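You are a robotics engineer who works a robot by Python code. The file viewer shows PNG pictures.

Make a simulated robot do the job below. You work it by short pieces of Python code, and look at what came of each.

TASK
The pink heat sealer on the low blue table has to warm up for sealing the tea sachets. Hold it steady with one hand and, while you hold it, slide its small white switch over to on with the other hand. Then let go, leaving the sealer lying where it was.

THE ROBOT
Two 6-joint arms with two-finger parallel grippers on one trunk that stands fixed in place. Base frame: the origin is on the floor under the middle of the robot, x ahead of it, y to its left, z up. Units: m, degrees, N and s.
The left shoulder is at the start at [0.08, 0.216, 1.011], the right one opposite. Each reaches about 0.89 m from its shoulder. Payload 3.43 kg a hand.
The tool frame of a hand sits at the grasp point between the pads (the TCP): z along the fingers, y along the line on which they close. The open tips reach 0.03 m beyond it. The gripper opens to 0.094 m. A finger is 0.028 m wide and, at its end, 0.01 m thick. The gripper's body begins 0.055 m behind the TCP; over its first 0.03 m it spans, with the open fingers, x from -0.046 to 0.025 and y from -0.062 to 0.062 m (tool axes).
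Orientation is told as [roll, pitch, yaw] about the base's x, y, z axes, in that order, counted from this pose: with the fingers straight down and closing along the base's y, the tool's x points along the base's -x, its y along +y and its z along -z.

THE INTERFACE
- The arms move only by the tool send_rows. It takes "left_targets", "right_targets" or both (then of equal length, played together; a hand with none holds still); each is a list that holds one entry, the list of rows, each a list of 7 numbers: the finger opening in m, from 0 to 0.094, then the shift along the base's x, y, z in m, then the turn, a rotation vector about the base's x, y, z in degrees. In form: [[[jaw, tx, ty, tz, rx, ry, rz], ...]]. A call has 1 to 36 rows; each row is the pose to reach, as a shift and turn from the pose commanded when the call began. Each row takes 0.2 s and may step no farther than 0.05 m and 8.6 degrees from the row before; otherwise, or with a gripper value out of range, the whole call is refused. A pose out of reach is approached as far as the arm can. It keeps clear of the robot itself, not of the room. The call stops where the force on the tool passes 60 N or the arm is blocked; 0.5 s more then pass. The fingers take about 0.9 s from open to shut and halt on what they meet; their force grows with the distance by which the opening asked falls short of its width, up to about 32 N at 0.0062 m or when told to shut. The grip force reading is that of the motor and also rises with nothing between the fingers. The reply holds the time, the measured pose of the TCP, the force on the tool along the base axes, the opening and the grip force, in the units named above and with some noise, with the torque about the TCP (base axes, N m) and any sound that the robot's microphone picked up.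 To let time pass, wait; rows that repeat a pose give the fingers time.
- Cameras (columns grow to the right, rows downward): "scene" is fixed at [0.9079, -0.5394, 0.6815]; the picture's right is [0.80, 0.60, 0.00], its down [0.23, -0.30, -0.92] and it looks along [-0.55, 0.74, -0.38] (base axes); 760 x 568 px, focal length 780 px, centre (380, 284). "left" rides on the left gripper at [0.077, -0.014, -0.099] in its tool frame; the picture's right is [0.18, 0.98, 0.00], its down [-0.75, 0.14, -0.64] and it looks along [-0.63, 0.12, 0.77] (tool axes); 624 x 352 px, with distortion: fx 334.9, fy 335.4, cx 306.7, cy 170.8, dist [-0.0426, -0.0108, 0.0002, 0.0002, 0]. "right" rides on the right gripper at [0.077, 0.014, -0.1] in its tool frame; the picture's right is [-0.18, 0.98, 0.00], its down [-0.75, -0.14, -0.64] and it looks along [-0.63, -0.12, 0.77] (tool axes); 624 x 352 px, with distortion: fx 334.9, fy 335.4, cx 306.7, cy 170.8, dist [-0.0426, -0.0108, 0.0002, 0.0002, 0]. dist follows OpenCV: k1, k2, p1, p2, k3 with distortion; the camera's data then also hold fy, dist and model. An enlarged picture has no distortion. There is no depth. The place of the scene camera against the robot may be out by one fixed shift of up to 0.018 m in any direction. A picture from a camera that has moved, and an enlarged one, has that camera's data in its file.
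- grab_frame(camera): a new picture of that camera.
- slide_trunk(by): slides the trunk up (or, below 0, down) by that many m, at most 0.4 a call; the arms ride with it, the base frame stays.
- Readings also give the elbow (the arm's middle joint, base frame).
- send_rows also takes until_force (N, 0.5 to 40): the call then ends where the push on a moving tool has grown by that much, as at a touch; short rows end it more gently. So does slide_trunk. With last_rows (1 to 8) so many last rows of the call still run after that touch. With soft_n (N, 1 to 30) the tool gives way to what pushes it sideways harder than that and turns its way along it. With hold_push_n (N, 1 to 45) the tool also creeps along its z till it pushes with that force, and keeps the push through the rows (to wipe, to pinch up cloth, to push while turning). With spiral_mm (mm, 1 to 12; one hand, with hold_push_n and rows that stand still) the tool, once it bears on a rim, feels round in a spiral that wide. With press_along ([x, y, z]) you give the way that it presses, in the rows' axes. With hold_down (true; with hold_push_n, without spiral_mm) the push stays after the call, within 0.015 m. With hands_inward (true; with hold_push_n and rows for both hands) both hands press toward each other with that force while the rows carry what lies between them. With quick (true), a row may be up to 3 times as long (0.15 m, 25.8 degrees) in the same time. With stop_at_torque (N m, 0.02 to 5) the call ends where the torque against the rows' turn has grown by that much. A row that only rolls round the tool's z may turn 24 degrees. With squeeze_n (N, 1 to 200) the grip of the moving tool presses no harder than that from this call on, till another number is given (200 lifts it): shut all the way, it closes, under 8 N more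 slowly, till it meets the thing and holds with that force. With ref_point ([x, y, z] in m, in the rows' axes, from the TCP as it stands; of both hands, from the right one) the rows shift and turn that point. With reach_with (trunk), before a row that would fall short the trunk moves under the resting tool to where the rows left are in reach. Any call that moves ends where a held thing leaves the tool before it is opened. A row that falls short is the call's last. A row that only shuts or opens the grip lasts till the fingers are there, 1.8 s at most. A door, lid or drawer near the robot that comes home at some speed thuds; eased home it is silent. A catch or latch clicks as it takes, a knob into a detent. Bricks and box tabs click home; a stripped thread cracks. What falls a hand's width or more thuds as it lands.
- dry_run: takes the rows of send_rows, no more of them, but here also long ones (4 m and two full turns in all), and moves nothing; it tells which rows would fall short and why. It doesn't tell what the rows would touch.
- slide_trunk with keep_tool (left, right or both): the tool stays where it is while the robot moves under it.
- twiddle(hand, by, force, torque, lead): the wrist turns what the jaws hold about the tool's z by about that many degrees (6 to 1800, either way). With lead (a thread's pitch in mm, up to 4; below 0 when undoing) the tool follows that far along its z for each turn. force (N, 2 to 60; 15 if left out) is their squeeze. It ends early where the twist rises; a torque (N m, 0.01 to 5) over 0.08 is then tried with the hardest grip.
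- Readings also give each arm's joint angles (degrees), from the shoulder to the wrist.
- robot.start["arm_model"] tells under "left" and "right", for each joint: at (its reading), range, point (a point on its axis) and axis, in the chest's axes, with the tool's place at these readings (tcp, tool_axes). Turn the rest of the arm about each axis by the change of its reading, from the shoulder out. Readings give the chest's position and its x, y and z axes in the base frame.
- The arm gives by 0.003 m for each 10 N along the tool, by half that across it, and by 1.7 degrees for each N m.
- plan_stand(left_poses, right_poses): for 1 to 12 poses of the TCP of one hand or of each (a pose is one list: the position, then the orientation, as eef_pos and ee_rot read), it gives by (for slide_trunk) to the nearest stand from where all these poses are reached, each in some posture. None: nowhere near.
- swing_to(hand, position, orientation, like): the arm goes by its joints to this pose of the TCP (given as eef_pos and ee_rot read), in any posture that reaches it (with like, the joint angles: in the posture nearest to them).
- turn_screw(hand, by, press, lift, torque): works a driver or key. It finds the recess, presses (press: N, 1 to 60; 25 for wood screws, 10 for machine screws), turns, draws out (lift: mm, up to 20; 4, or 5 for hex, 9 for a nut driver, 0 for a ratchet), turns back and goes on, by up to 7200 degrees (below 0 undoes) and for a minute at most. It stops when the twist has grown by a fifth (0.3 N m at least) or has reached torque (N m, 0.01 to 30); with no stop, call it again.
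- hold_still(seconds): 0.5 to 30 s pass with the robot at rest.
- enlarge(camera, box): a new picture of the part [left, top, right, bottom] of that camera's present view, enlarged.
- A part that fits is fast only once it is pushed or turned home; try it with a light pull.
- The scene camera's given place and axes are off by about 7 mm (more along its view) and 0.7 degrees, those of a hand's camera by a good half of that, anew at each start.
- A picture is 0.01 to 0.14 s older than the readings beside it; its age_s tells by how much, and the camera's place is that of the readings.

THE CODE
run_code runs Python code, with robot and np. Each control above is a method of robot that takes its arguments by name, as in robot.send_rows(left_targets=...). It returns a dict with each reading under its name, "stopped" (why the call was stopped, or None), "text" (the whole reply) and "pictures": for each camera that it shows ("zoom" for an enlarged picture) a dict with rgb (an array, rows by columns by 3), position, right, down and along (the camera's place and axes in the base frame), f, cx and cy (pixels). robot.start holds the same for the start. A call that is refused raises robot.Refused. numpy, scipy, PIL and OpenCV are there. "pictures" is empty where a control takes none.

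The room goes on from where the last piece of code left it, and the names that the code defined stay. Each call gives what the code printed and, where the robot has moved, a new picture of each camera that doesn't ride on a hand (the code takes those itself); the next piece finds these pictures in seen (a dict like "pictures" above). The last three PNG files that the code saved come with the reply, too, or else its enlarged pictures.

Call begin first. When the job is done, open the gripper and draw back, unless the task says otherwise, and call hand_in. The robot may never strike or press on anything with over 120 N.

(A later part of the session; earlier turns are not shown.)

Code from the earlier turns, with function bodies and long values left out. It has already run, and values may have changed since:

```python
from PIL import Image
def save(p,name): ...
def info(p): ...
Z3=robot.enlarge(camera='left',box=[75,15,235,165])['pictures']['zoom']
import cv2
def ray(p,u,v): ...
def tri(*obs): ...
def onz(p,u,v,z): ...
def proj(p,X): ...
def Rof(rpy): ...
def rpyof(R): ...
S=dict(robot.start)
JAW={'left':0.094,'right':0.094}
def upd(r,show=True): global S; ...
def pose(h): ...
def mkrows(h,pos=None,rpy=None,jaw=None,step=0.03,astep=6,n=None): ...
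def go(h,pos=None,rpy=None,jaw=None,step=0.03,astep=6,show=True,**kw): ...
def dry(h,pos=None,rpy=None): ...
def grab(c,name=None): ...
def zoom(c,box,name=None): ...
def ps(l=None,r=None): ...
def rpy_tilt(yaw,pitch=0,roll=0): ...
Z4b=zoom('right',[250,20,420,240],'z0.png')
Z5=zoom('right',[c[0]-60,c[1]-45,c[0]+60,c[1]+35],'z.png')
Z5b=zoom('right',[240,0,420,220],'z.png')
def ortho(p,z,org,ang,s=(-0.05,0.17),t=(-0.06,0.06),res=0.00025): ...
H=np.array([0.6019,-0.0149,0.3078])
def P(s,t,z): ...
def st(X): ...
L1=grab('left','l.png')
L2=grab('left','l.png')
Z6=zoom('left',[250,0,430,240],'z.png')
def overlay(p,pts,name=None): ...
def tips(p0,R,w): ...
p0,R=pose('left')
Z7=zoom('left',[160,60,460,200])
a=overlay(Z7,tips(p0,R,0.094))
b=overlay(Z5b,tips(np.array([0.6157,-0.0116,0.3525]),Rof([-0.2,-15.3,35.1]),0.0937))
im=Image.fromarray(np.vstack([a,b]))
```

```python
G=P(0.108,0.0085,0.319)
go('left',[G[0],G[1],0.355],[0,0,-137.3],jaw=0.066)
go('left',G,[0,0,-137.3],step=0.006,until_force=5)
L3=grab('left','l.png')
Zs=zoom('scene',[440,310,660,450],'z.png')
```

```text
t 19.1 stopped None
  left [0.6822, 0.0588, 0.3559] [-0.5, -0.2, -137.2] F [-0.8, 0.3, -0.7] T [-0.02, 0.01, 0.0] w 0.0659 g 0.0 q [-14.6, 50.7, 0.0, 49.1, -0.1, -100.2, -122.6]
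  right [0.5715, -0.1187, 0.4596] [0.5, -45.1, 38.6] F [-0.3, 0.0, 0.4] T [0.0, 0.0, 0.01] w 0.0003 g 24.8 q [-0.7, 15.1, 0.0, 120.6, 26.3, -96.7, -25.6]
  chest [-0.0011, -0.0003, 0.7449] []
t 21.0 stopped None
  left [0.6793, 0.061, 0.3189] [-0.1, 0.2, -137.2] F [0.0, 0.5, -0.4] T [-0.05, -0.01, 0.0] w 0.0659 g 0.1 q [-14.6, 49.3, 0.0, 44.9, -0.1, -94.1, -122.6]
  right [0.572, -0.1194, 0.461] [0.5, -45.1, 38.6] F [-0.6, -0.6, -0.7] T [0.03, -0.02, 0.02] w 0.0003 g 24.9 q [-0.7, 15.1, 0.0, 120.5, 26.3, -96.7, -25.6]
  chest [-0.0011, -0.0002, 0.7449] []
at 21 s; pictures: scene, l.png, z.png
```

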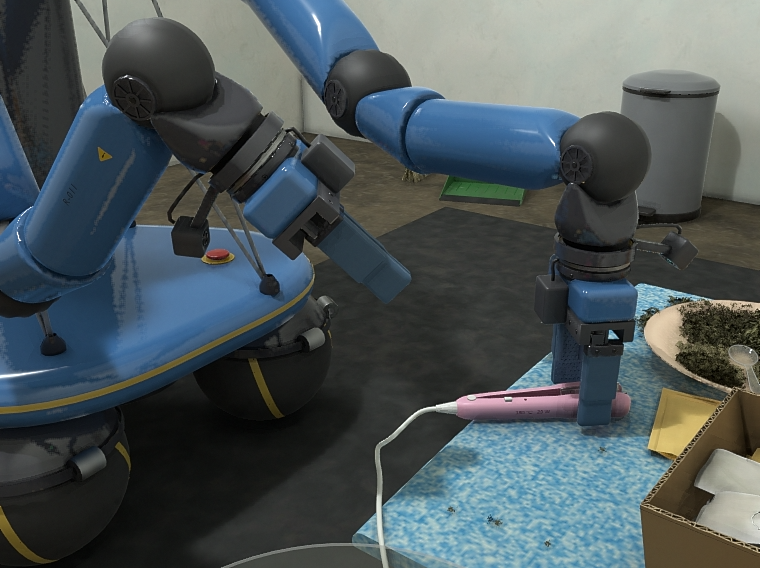

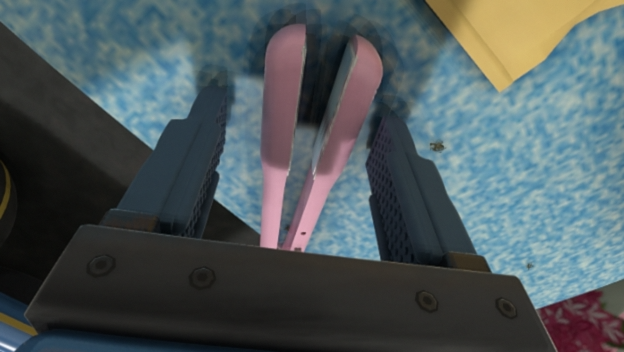

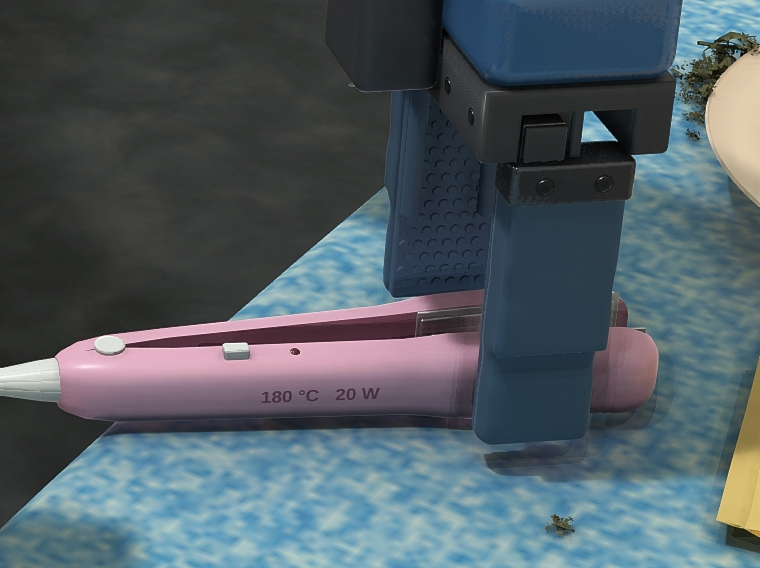

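```python
print(st(pose('left')[0]))
Z8=zoom('left',[190,10,450,260],'z.png')
p0,R=pose('left')
overlay(Z8,tips(p0,R,0.0659),'z.png')
overlay(Zs,tips(p0,R,0.0659)+tips(p0,R,0.0859)+[np.array([0.6439,0.012,0.3061]),H,np.array([0.7235,0.0069,0.2843])],'zs.png')
a=ortho(Z8,0.303,H,39,t=(-0.04,0.05));b=ortho(Z6,0.303,H,39,t=(-0.04,0.05))
Image.fromarray(np.vstack([a,b])).save('o.png')
print('lamp',tri((L3,304,233),(Z6,285,251),(Z3,283,187)))
print('crumb',tri((L3,437,146),(Z6,432,152),(Z3,70,270)),tri((L3,437,146),(Z6,432,152),(L1,380,27)))
```

```text
[0.1079 0.0103 0.3189]
lamp (array([0.6467, 0.0182, 0.3116]), [0.0021, 0.0018, 0.0029])
crumb (array([ 0.7183, -0.043 ,  0.2777]), [0.0344, 0.0387, 0.073]) (array([0.72  , 0.0021, 0.2767]), [0.0008, 0.0006, 0.0007])
at 21 s; pictures: z.png, zs.png, o.png
```

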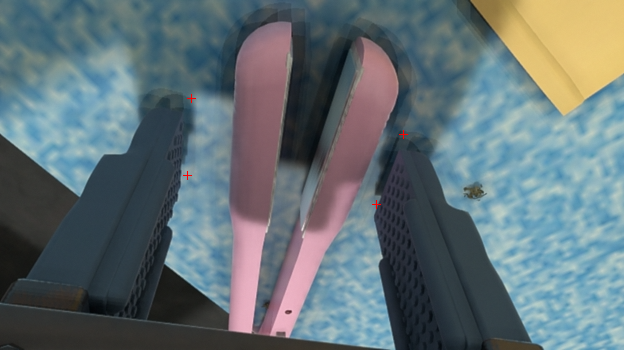

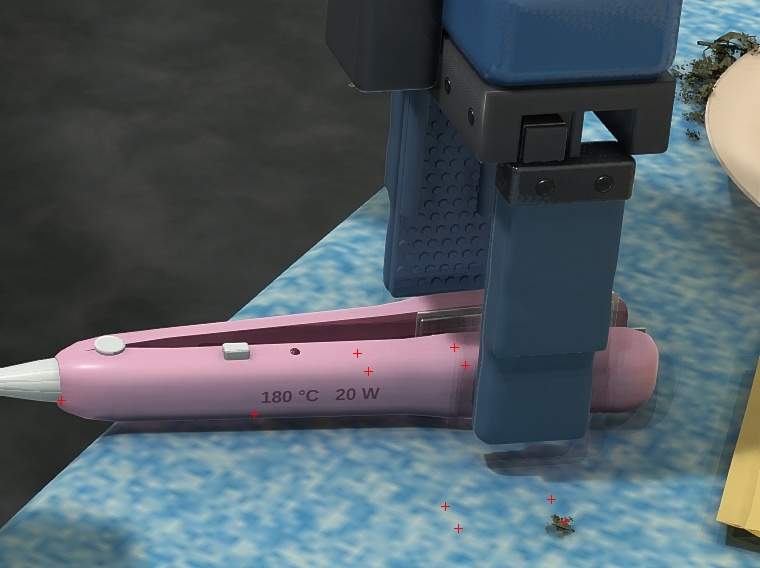

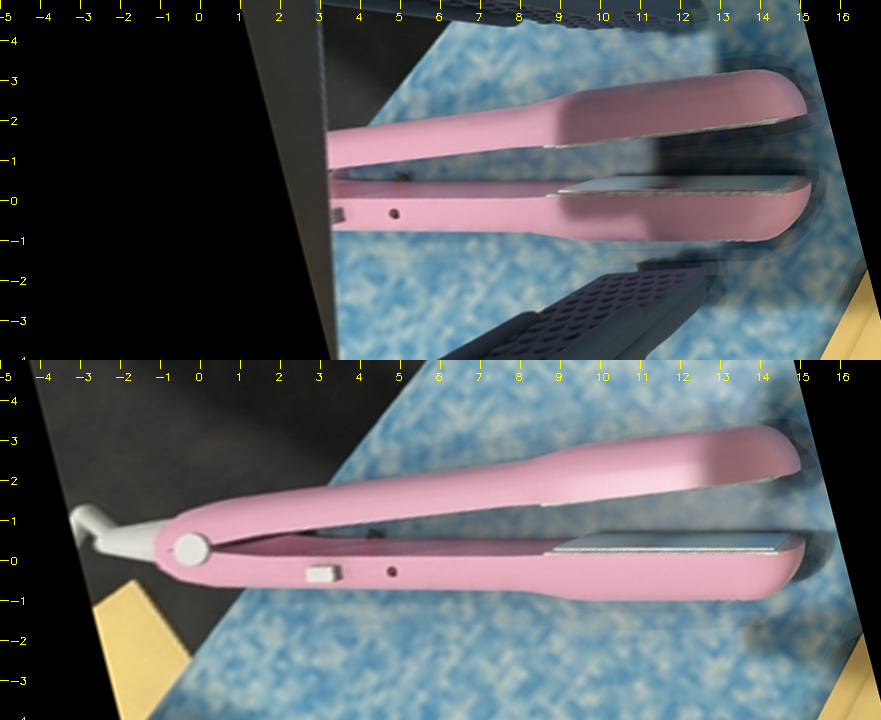

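```python
go('left',P(0.108,0.0065,0.3189),step=0.003,show=False)
p=pose('left')[0];print(st(p))
r=upd(robot.send_rows(left_targets=[[[0.066,0,0,-0.001*(i+1),0,0,0] for i in range(14)]],until_force=2.5))
print(st(pose('left')[0]))
Zs=zoom('scene',[440,310,660,450],'z.png')
L4=grab('left','l.png')
```

```text
[0.1073 0.0068 0.3198]
t 24.4 stopped stopped in row 11 (left hand): the force on the tool changed by as much as was asked; the commanded pose now lies on the row's line, as far along as the tool got
  left [0.6831, 0.0573, 0.3116] [-0.1, 0.2, -137.2] F [0.0, 0.4, 0.8] T [-0.01, 0.01, 0.02] w 0.0659 g 0.0 q [-14.8, 50.6, 0.0, 41.3, -0.1, -91.8, -122.4]
  right [0.5708, -0.1199, 0.4616] [0.5, -45.1, 38.6] F [0.2, -0.2, 0.2] T [0.0, 0.01, 0.0] w 0.0003 g 25.4 q [-0.7, 15.2, 0.0, 120.7, 26.4, -96.9, -25.5]
  chest [-0.0011, -0.0002, 0.7449] []
[0.1085 0.005  0.3116]
at 24 s; pictures: scene, z.png, l.png
```

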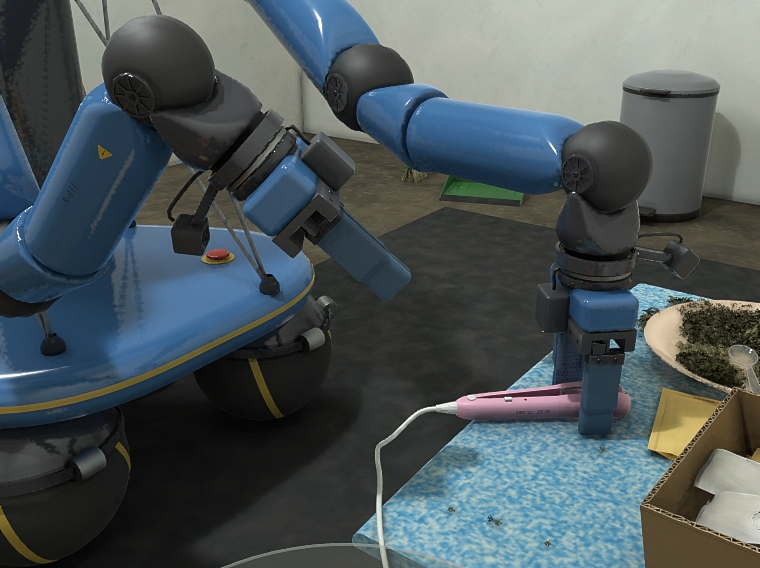

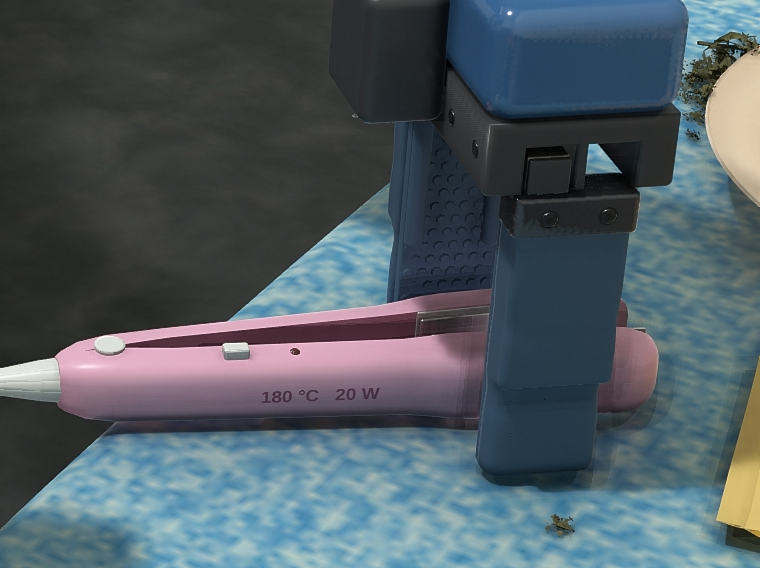

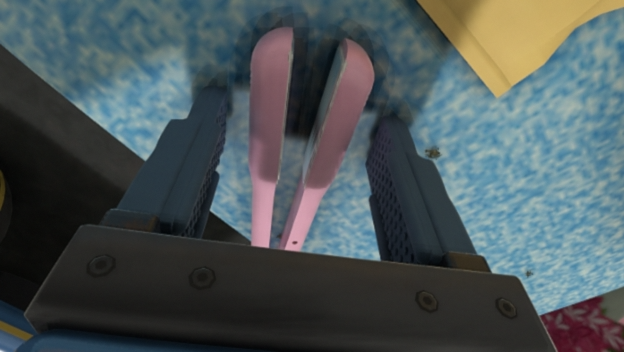

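```python
upd(robot.send_rows(left_targets=[[[0.066,0,0,0.002,0,0,0],[0.056,0,0,0.002,0,0,0],[0.048,0,0,0.002,0,0,0],[0.048,0,0,0.002,0,0,0]]]))
upd(robot.send_rows(left_targets=[[[0.036,0,0,0,0,0,0]]*5],squeeze_n=8));JAW['left']=0.036
Zs=zoom('scene',[440,310,660,450],'z.png')
L4=grab('left','l.png')
```

```text
t 25.6 stopped None
  left [0.6797, 0.0559, 0.3138] [0.5, 0.1, -137.2] F [0.4, -0.2, -0.1] T [0.01, 0.0, 0.0] w 0.0476 g 0.1 q [-14.7, 49.9, 0.0, 43.0, 0.2, -92.5, -122.5]
  right [0.5709, -0.1198, 0.4616] [0.5, -45.1, 38.6] F [0.2, -0.3, 0.1] T [0.02, -0.05, -0.02] w 0.0003 g 25.1 q [-0.7, 15.2, 0.0, 120.6, 26.4, -96.9, -25.5]
  chest [-0.0011, -0.0002, 0.7449] []
t 28.4 stopped None
  left [0.6799, 0.0563, 0.3141] [0.4, 0.1, -137.2] F [-0.1, -0.2, 1.0] T [0.03, 0.0, -0.03] w 0.0351 g 2.2 q [-14.7, 50.0, 0.0, 42.9, 0.1, -92.5, -122.5]
  right [0.5708, -0.1198, 0.4617] [0.5, -45.1, 38.6] F [0.2, 0.0, 0.6] T [0.0, -0.03, -0.02] w 0.0003 g 24.7 q [-0.7, 15.2, 0.0, 120.6, 26.4, -96.9, -25.5]
  chest [-0.0012, -0.0002, 0.7449] []
at 28 s; pictures: scene, z.png, l.png
```

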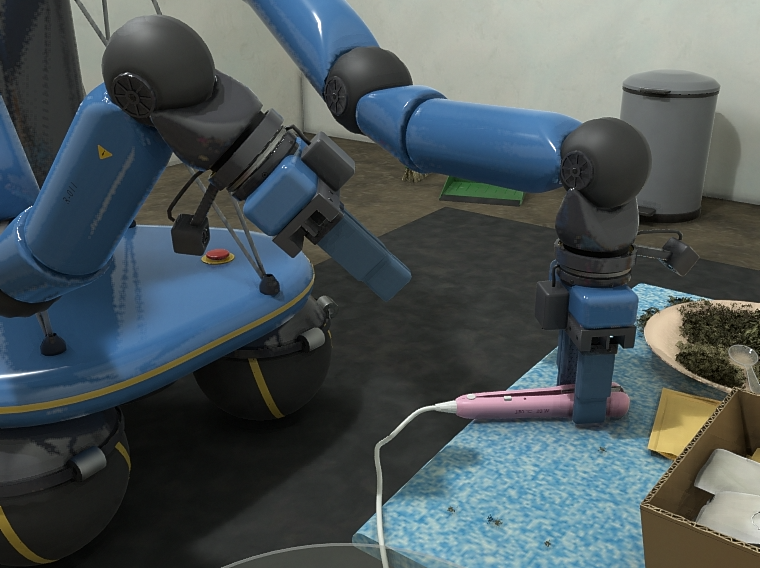

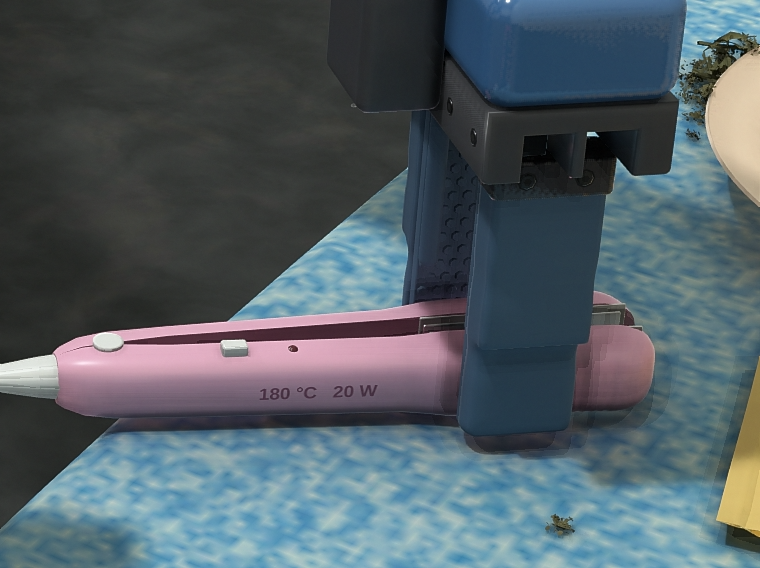

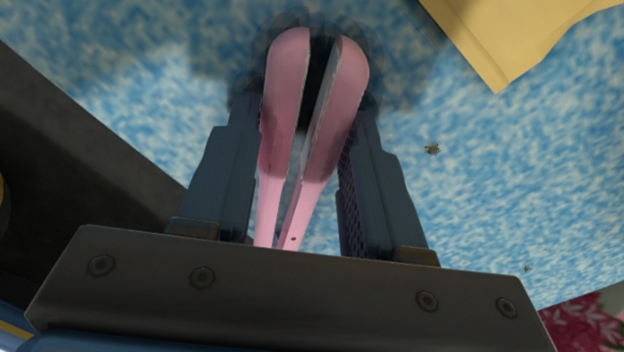

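```python
upd(robot.send_rows(left_targets=[[[w,0,0,0,0,0,0] for w in (0.032,0.029,0.026,0.023,0.02,0.016,0.016,0.016)]],squeeze_n=14));JAW['left']=0.016
Zs=zoom('scene',[440,310,660,450],'z.png')
L4=grab('left','l.png')
```

```text
t 30.6 stopped None
  left [0.6801, 0.0562, 0.3141] [0.2, 0.1, -137.2] F [-0.6, 1.5, 0.7] T [-0.01, 0.02, 0.03] w 0.0291 g 12.1 q [-14.7, 50.2, 0.0, 42.5, 0.1, -92.4, -122.5]
  right [0.5708, -0.1198, 0.4617] [0.5, -45.1, 38.6] F [-0.1, 0.3, 0.2] T [0.01, 0.02, 0.04] w 0.0003 g 25.1 q [-0.7, 15.2, 0.0, 120.6, 26.4, -96.9, -25.5]
  chest [-0.0012, -0.0002, 0.7449] [('heard', 'click')]
at 31 s; pictures: scene, z.png, l.png
```

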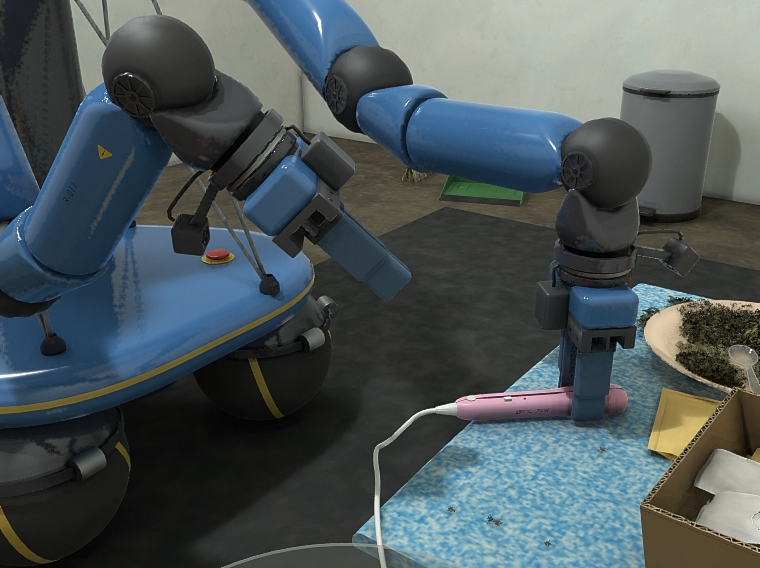

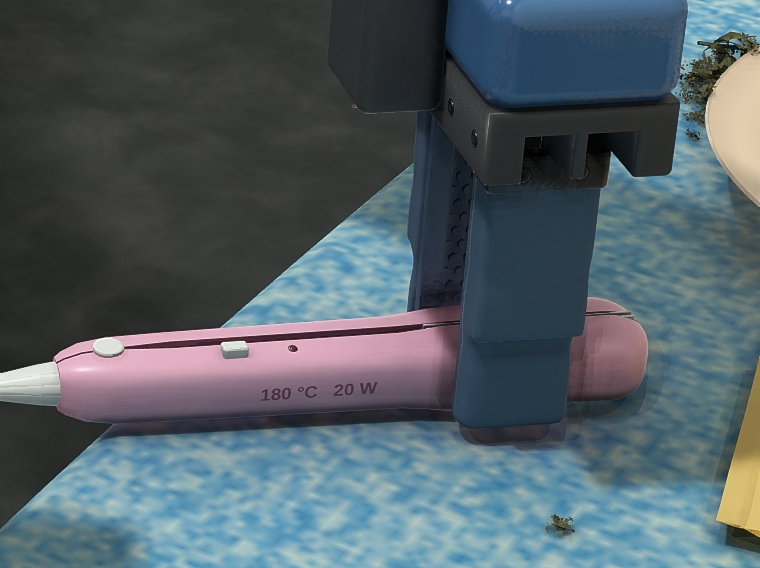

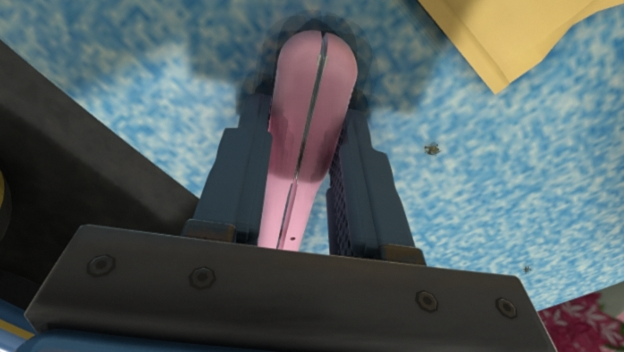

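```python
A=42.7
u2=np.array([np.cos(np.radians(A)),np.sin(np.radians(A)),0]);n2=np.array([-u2[1],u2[0],0])
SW=np.array([0.6310,0.0025,0.306])
RR=Rof([0,-45,A]);CORN=np.array([0.014,0,0.03])
def tcp_for(ds,dt,dz): return SW+ds*u2+dt*n2+np.array([0,0,dz])-RR@CORN
def corner():
    p,R=pose('right');d=p+R@CORN-SW;return np.round([d@u2,d@n2,d[2]],4)
T=tcp_for(-0.025,-0.003,0.03);print(T)
dry('right',T,[0,-45,A]);dry('right',tcp_for(0.005,-0.003,-0.003),[0,-45,A])
go('right',T,[0,-45,A],step=0.02)
print(corner())
R3=grab('right','r.png')
Zs=zoom('scene',[430,330,570,435],'z.png')
```

```text
[ 0.606347   -0.02433124  0.3671127 ]
every row is in reach
every row is in reach
t 32.5 stopped None
  left [0.6801, 0.0562, 0.3141] [0.2, 0.1, -137.2] F [0.3, -0.4, 0.5] T [-0.02, 0.02, 0.0] w 0.0291 g 11.5 q [-14.7, 50.2, 0.0, 42.5, 0.1, -92.4, -122.5]
  right [0.6068, -0.0226, 0.3685] [-0.2, -45.0, 42.8] F [0.6, 0.0, -0.6] T [-0.02, 0.02, 0.01] w 0.0003 g 25.2 q [-12.7, 15.1, 0.0, 101.5, 21.2, -76.5, -27.3]
  chest [-0.0012, -0.0002, 0.7449] []
[-0.0235 -0.0021  0.0314]
at 32 s; pictures: scene, r.png, z.png
```

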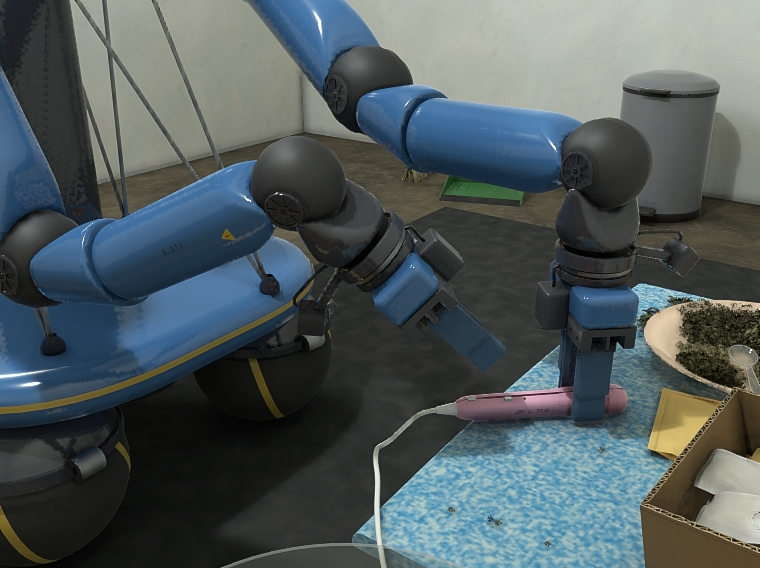

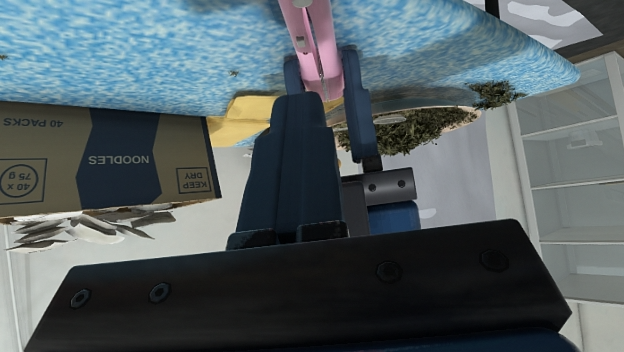

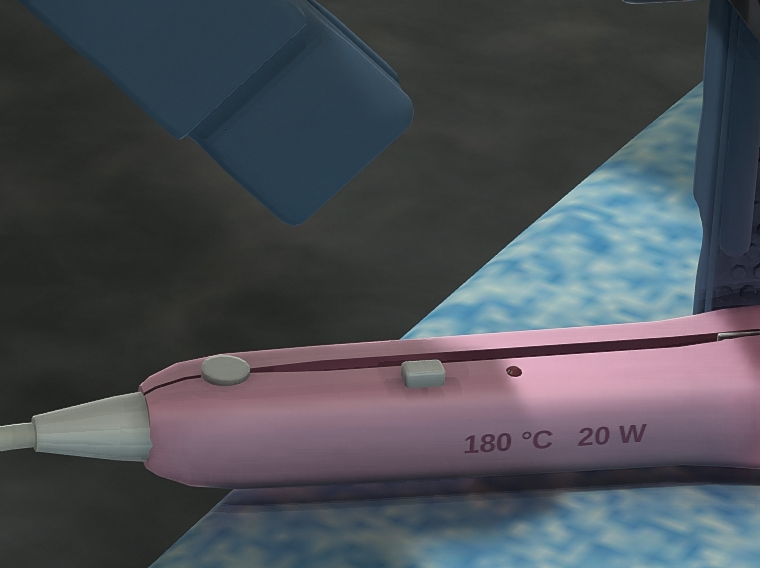

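```python
go('right',tcp_for(-0.014,-0.003,0.006),[0,-45,A],step=0.005,until_force=4)
print(corner())
R4=grab('right')
Zr=zoom('right',[250,40,360,120],'r.png')
Zs=zoom('scene',[445,350,565,440],'z.png')
```

```text
t 34.2 stopped None
  left [0.6801, 0.0562, 0.3141] [0.2, 0.1, -137.2] F [-0.5, 0.5, 1.9] T [-0.02, 0.02, -0.05] w 0.0291 g 11.6 q [-14.7, 50.2, 0.0, 42.5, 0.1, -92.4, -122.5]
  right [0.6135, -0.0188, 0.3418] [-0.3, -45.1, 42.8] F [0.3, 0.0, 0.1] T [0.03, -0.04, 0.01] w 0.0003 g 24.9 q [-13.1, 15.0, 0.0, 96.7, 21.4, -71.9, -28.9]
  chest [-0.0012, -0.0002, 0.7449] []
[-0.0159 -0.0039  0.0047]
at 34 s; pictures: scene, r.png, z.png
```

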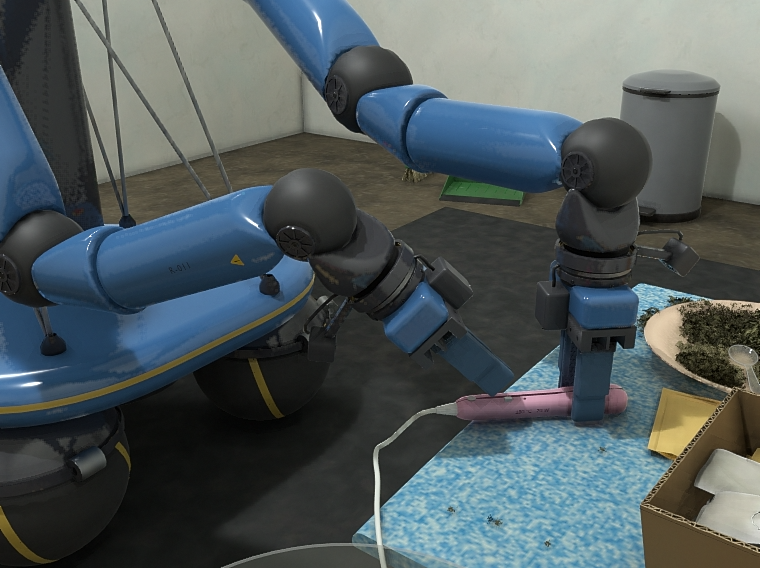

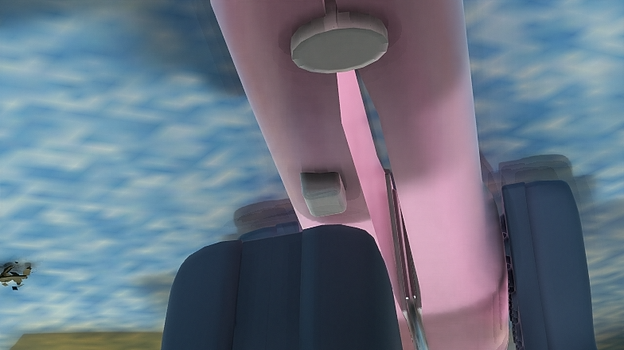

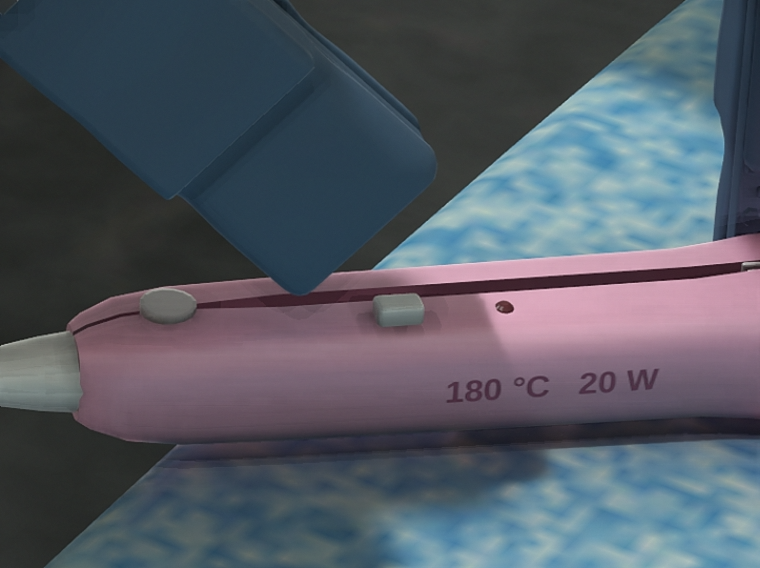

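```python
def rstep(ds=0,dt=0,dz=0,n=1,hold=0,**kw):
    d=ds*u2+dt*n2+np.array([0,0,dz])
    rows=[[0.0,*map(float,d*(i+1)/n),0,0,0] for i in range(n)]
    rows+= [rows[-1]]*hold
    r=upd(robot.send_rows(right_targets=[rows],**kw));print('corner',corner());return r
rstep(ds=0.003,dt=0.002,n=2,hold=2)
rstep(dz=-0.011,n=14,until_force=3)
Zr=zoom('right',[250,40,360,120],'r.png')
Zs=zoom('scene',[445,350,565,440],'z.png')
```

```text
t 35.0 stopped None
  left [0.6801, 0.0562, 0.3141] [0.2, 0.1, -137.2] F [0.0, 0.4, 0.3] T [-0.01, 0.0, 0.02] w 0.0291 g 11.6 q [-14.7, 50.2, 0.0, 42.5, 0.1, -92.4, -122.5]
  right [0.6146, -0.015, 0.3414] [-0.3, -45.1, 42.7] F [0.3, -0.5, -0.1] T [0.02, 0.02, 0.01] w 0.0003 g 24.8 q [-13.5, 15.2, 0.0, 96.3, 21.2, -71.6, -28.5]
  chest [-0.0012, -0.0002, 0.7449] []
corner [-0.0126 -0.0019  0.0043]
t 38.0 stopped None
  left [0.6801, 0.0563, 0.3141] [0.2, 0.2, -137.1] F [0.3, 0.8, 1.1] T [0.09, -0.02, 0.0] w 0.0291 g 11.8 q [-14.7, 50.2, 0.0, 42.6, 0.0, -92.4, -122.4]
  right [0.6148, -0.015, 0.3323] [-0.3, -45.1, 42.8] F [-0.7, 0.9, 2.3] T [0.01, 0.01, -0.01] w 0.0003 g 25.3 q [-13.5, 14.9, 0.0, 95.0, 21.4, -69.9, -29.2]
  chest [-0.0013, -0.0002, 0.745] []
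corner [-0.0124 -0.002  -0.0048]
at 38 s; pictures: scene, r.png, z.png
```

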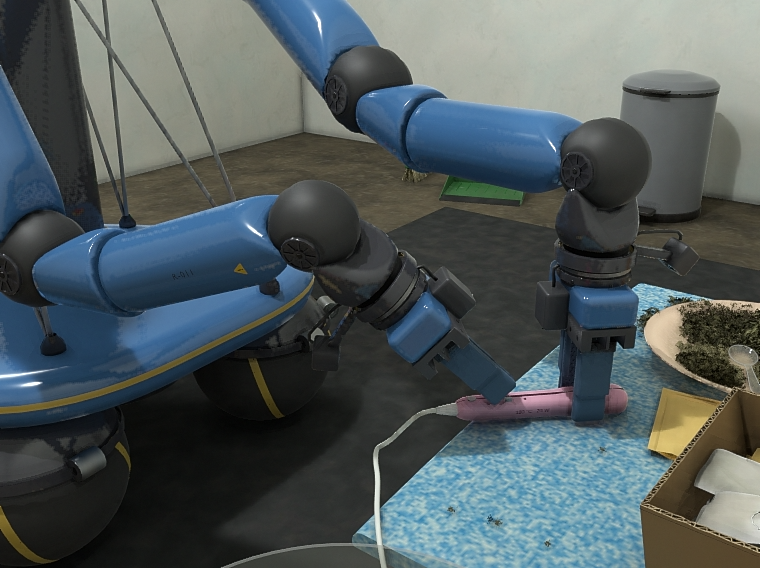

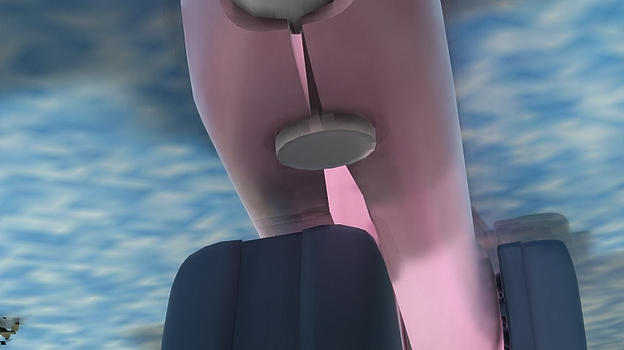

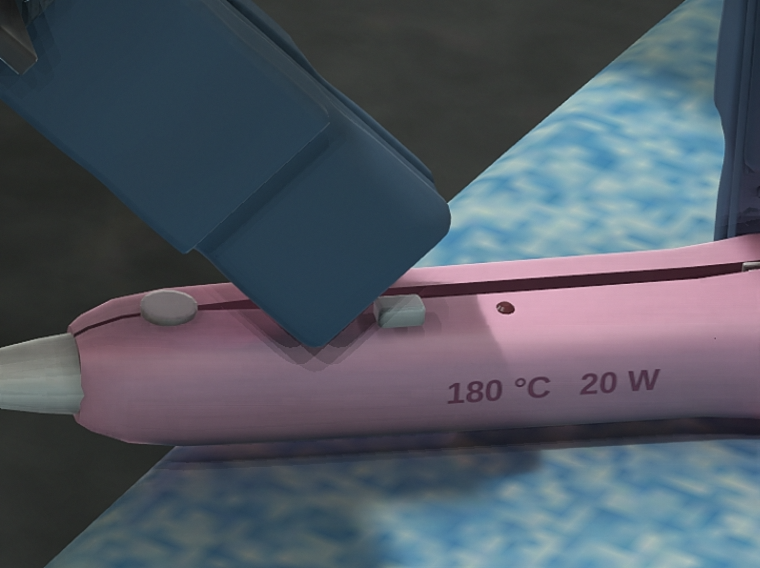

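```python
rstep(dz=0.0017,n=2,hold=3)
r=rstep(ds=0.011,n=16,until_force=7)
Zr=zoom('right',[250,40,360,120],'r.png')
Zs=zoom('scene',[445,350,565,440],'z.png')
```

```text
t 39.4 stopped None
  left [0.6801, 0.0563, 0.3141] [0.2, 0.1, -137.2] F [0.5, 0.9, 1.2] T [0.01, 0.0, -0.01] w 0.0291 g 12.0 q [-14.7, 50.2, 0.0, 42.5, 0.1, -92.4, -122.5]
  right [0.6153, -0.0146, 0.3319] [-0.3, -44.9, 42.6] F [0.1, -0.2, -0.3] T [-0.01, 0.02, -0.02] w 0.0003 g 24.8 q [-13.5, 15.0, 0.0, 95.1, 21.3, -70.2, -29.1]
  chest [-0.0012, -0.0002, 0.7449] []
corner [-0.0119 -0.0021 -0.0052]
t 43.0 stopped None
  left [0.6818, 0.0569, 0.3134] [0.2, 0.2, -137.2] F [1.9, 1.2, 0.4] T [0.05, 0.01, -0.01] w 0.0291 g 12.4 q [-14.7, 50.2, 0.0, 42.5, 0.0, -92.4, -122.5]
  right [0.6221, -0.0072, 0.3322] [-0.1, -44.9, 42.6] F [-3.2, -1.9, 0.7] T [0.0, 0.1, 0.0] w 0.0003 g 25.3 q [-14.2, 16.4, 0.0, 93.0, 20.9, -69.4, -28.7]
  chest [-0.0012, -0.0003, 0.7449] []
corner [-0.0019 -0.0012 -0.0049]
at 43 s; pictures: scene, r.png, z.png
```

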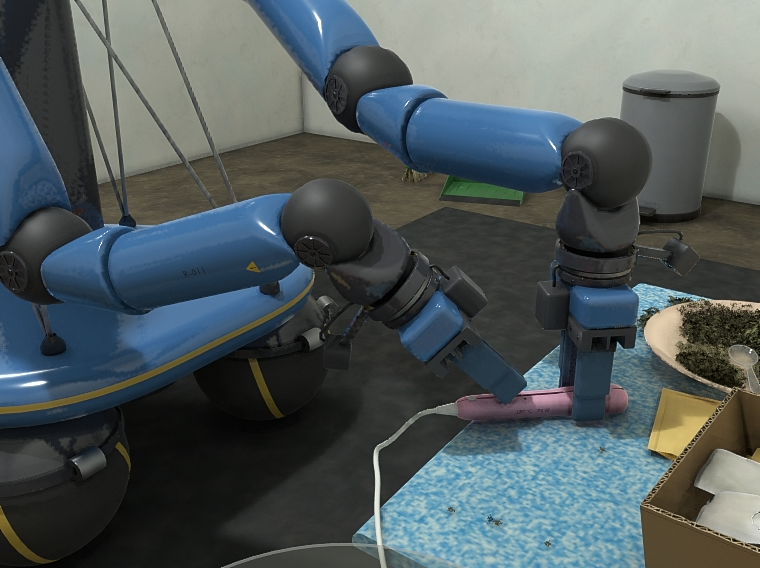

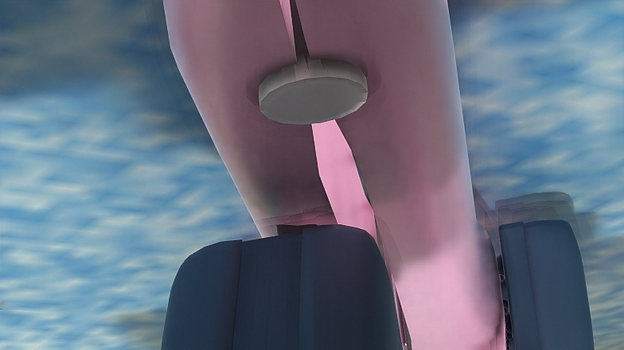

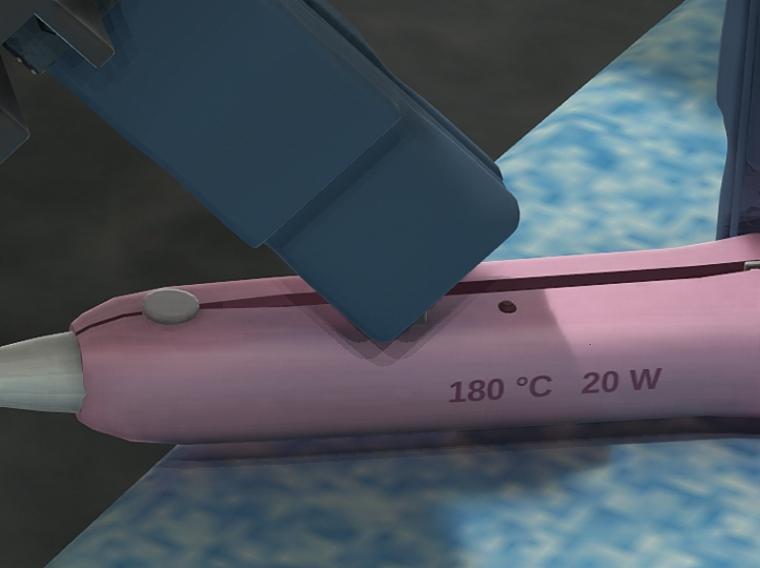

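```python
r=rstep(ds=0.004,n=8,hold=2,until_force=6)
print(r['text'])
Zr=zoom('right',[250,40,360,120],'r.png')
Zs=zoom('scene',[445,350,565,440],'z.png')
```

```text
t 45.4 stopped stopped in row 9 (right hand): the force on the tool changed by as much as was asked; the commanded pose now lies on the row's line, as far along as the tool got
  left [0.6833, 0.0605, 0.3156] [0.2, 0.2, -137.2] F [-0.6, -0.6, -0.5] T [0.06, -0.01, 0.03] w 0.0291 g 12.0 q [-14.5, 50.3, 0.0, 42.6, 0.0, -92.5, -122.6]
  right [0.6241, -0.0066, 0.3343] [-0.3, -44.5, 42.7] F [1.1, -0.8, -0.3] T [-0.01, -0.01, 0.01] w 0.0003 g 25.4 q [-14.4, 16.9, 0.0, 92.8, 20.5, -70.0, -28.3]
  chest [-0.001, -0.0002, 0.7449] []
corner [-0.0002 -0.0022 -0.0029]
t: 45.4
left_eef_pos: [0.6833, 0.0605, 0.3156]
left_ee_rot: [0.2, 0.2, -137.2]
left_force: [-0.6, -0.6, -0.5]
left_ft_torque: [0.06, -0.01, 0.03]
left_gripper_width: 0.0291
left_grasp_force: 12.0
left_joint angles: [-14.5, 50.3, 0.0, 42.6, 0.0, -92.5, -122.6]
left_elbow: [0.3731, 0.1419, 0.5379]
right_eef_pos: [0.6241, -0.0066, 0.3343]
right_ee_rot: [-0.3, -44.5, 42.7]
right_force: [1.1, -0.8, -0.3]
right_ft_torque: [-0.01, -0.01, 0.01]
right_gripper_width: 0.0003
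right_grasp_force: 25.4
right_joint angles: [-14.4, 16.9, 0.0, 92.8, 20.5, -70.0, -28.3]
right_elbow: [0.217, -0.1788, 0.4065]
right joints allow a turn about the tool's z of: [200.0, -140.0]
trunk travel left (down, up): [-0.073, 0.767]
chest position: [-0.001, -0.0002, 0.7449]
chest axes: [[1.0, 0.0001, -0.0004], [-0.0001, 1.0, 0.0], [0.0004, 0.0, 1.0]]
stopped in row 9 (right hand): the force on the tool changed by as much as was asked; the commanded pose now lies on the row's line, as far along as the tool got
at 45 s; pictures: scene, r.png, z.png
```

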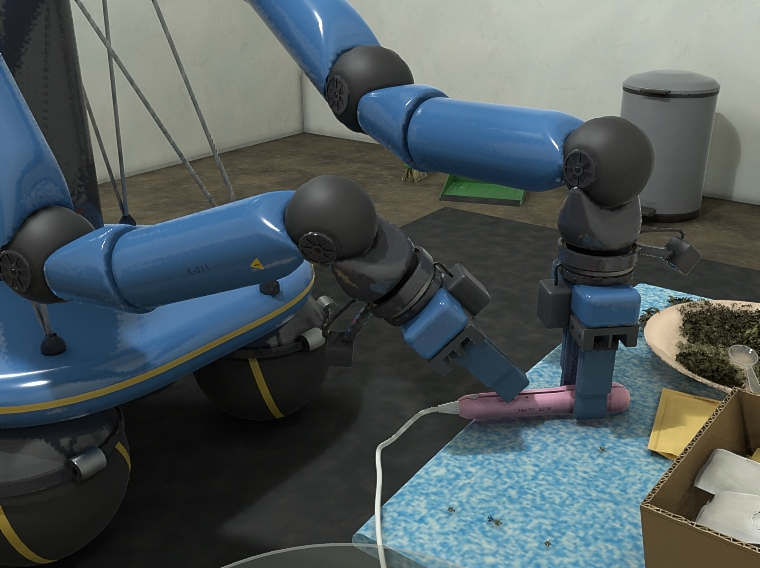

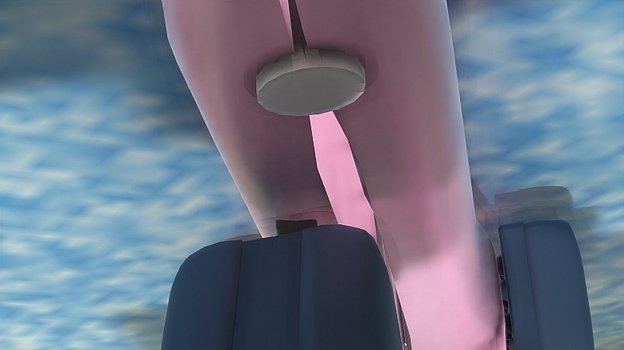

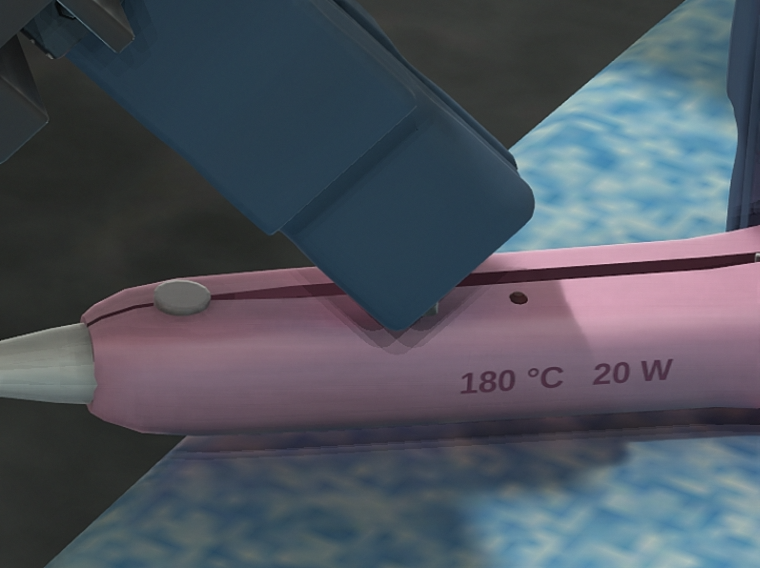

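```python
rstep(ds=-0.006,dz=0.012,n=3,hold=1)
go('left',[0.6801,0.0562,0.3138],step=0.002)
Zs=zoom('scene',[485,383,535,418],'z.png')
Zr=zoom('right',[275,55,335,105],'r.png')
Image.fromarray(Z5['rgb'][90:270,220:400]).resize((720,720),Image.LANCZOS).save('o.png')
```

```text
t 46.3 stopped None
  left [0.6834, 0.0605, 0.3159] [0.2, 0.2, -137.2] F [-0.1, 0.0, -0.9] T [0.02, -0.05, 0.02] w 0.0291 g 12.4 q [-14.5, 50.3, 0.0, 42.6, 0.0, -92.5, -122.7]
  right [0.6173, -0.0096, 0.3459] [-0.3, -44.5, 42.7] F [-0.2, 0.2, -0.4] T [-0.01, 0.02, 0.0] w 0.0003 g 24.6 q [-14.1, 16.4, 0.0, 95.7, 20.5, -72.3, -27.7]
  chest [-0.0011, -0.0002, 0.7449] []
corner [-0.0072  0.0002  0.0087]
t 47.4 stopped None
  left [0.6793, 0.0555, 0.3153] [0.2, 0.1, -137.2] F [0.8, 0.8, 1.6] T [0.01, -0.01, 0.01] w 0.0291 g 11.0 q [-15.0, 49.7, 0.0, 43.4, 0.1, -92.8, -122.2]
  right [0.6174, -0.0096, 0.3464] [-0.2, -44.5, 42.7] F [-0.3, 0.4, -0.6] T [-0.01, -0.03, -0.01] w 0.0003 g 25.1 q [-14.1, 16.4, 0.0, 95.7, 20.5, -72.3, -27.7]
  chest [-0.0012, -0.0002, 0.745] []
at 48 s; pictures: scene, z.png, r.png, o.png
```

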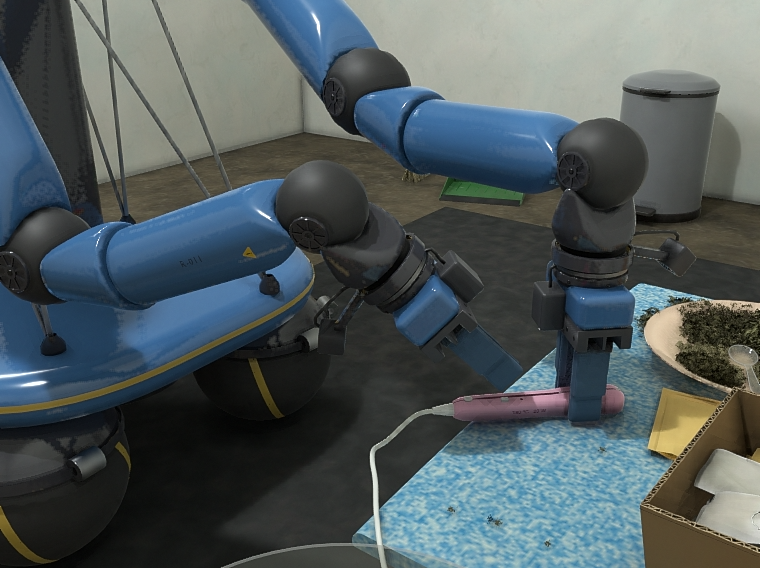

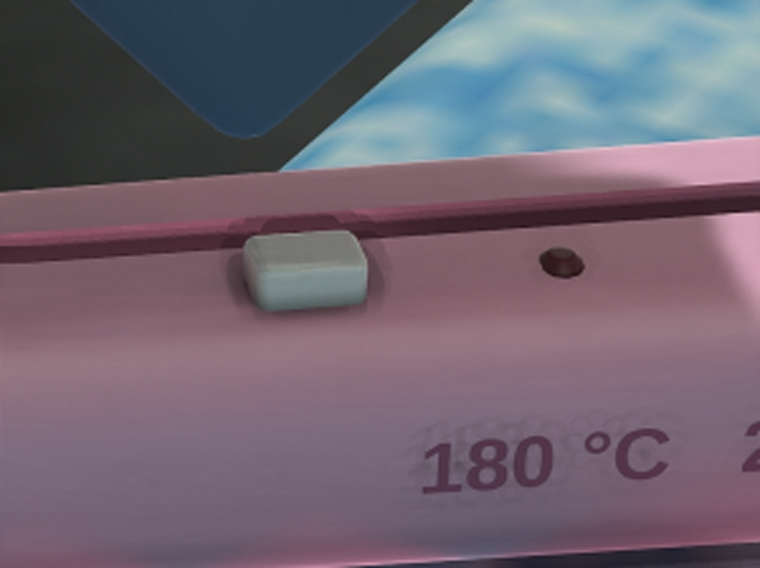

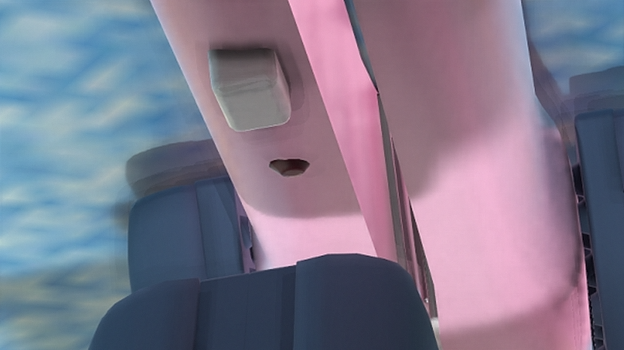

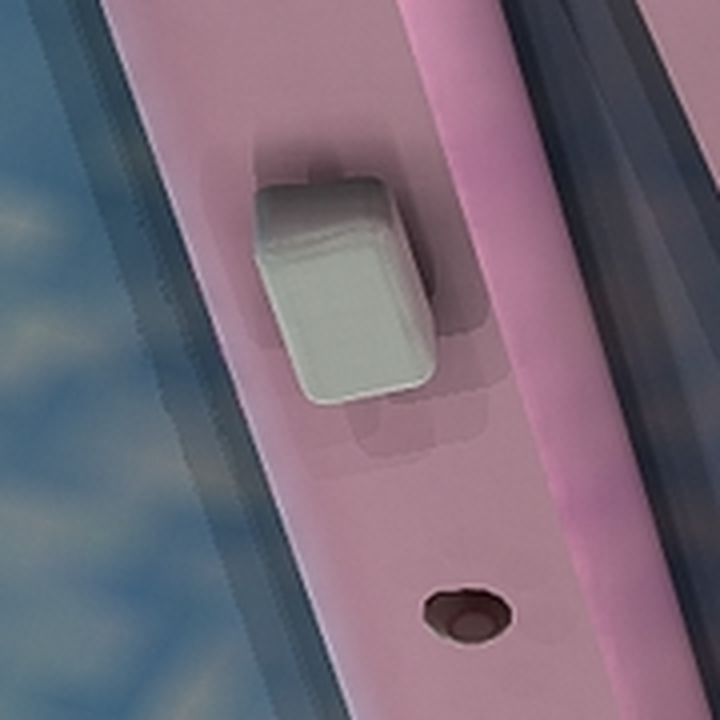

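```python
upd(robot.send_rows(left_targets=[[[0.016,0.0005,0.0005,-0.0013,0,0,0]]*3]))
c=corner()
rstep(ds=0.012-c[0],dt=-0.002-c[1],n=4,hold=2)
rstep(dz=-0.010,n=8,hold=2,until_force=3)
Zr=zoom('right',[250,40,360,120],'r.png')
Zs=zoom('scene',[445,350,565,440],'z.png')
```

```text
t 48.3 stopped None
  left [0.6793, 0.0555, 0.3152] [0.2, 0.1, -137.2] F [-0.1, 0.0, 2.3] T [0.02, 0.04, -0.01] w 0.0291 g 11.7 q [-15.0, 49.9, 0.0, 43.2, 0.1, -92.7, -122.2]
  right [0.6173, -0.0097, 0.3464] [-0.2, -44.5, 42.7] F [-0.1, 0.5, 0.0] T [-0.01, -0.04, 0.02] w 0.0003 g 25.5 q [-14.1, 16.4, 0.0, 95.7, 20.5, -72.3, -27.7]
  chest [-0.0013, -0.0002, 0.7449] []
t 49.6 stopped None
  left [0.6793, 0.0554, 0.3152] [0.2, 0.1, -137.2] F [-1.3, 0.5, 3.4] T [0.0, 0.06, -0.02] w 0.0291 g 11.7 q [-15.0, 49.9, 0.0, 43.2, 0.1, -92.7, -122.2]
  right [0.6349, 0.0022, 0.3488] [-0.2, -44.5, 42.7] F [0.6, -0.3, 0.5] T [0.02, 0.0, -0.02] w 0.0003 g 25.2 q [-15.0, 19.2, 0.0, 91.8, 20.0, -71.0, -27.3]
  chest [-0.0013, -0.0002, 0.7449] []
corner [ 0.0137 -0.003   0.0116]
t 51.8 stopped None
  left [0.6793, 0.0554, 0.3152] [0.2, 0.1, -137.2] F [0.0, -0.2, 2.0] T [-0.02, 0.06, -0.03] w 0.0291 g 11.5 q [-15.0, 49.9, 0.0, 43.2, 0.1, -92.7, -122.2]
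  right [0.6355, 0.002, 0.3364] [-0.2, -44.5, 42.7] F [0.1, 0.0, 1.1] T [0.0, -0.01, 0.01] w 0.0003 g 24.9 q [-14.9, 19.0, 0.0, 90.0, 20.3, -69.1, -28.1]
  chest [-0.0013, -0.0002, 0.7449] []
corner [ 0.014  -0.0035 -0.0008]
at 52 s; pictures: scene, r.png, z.png
```

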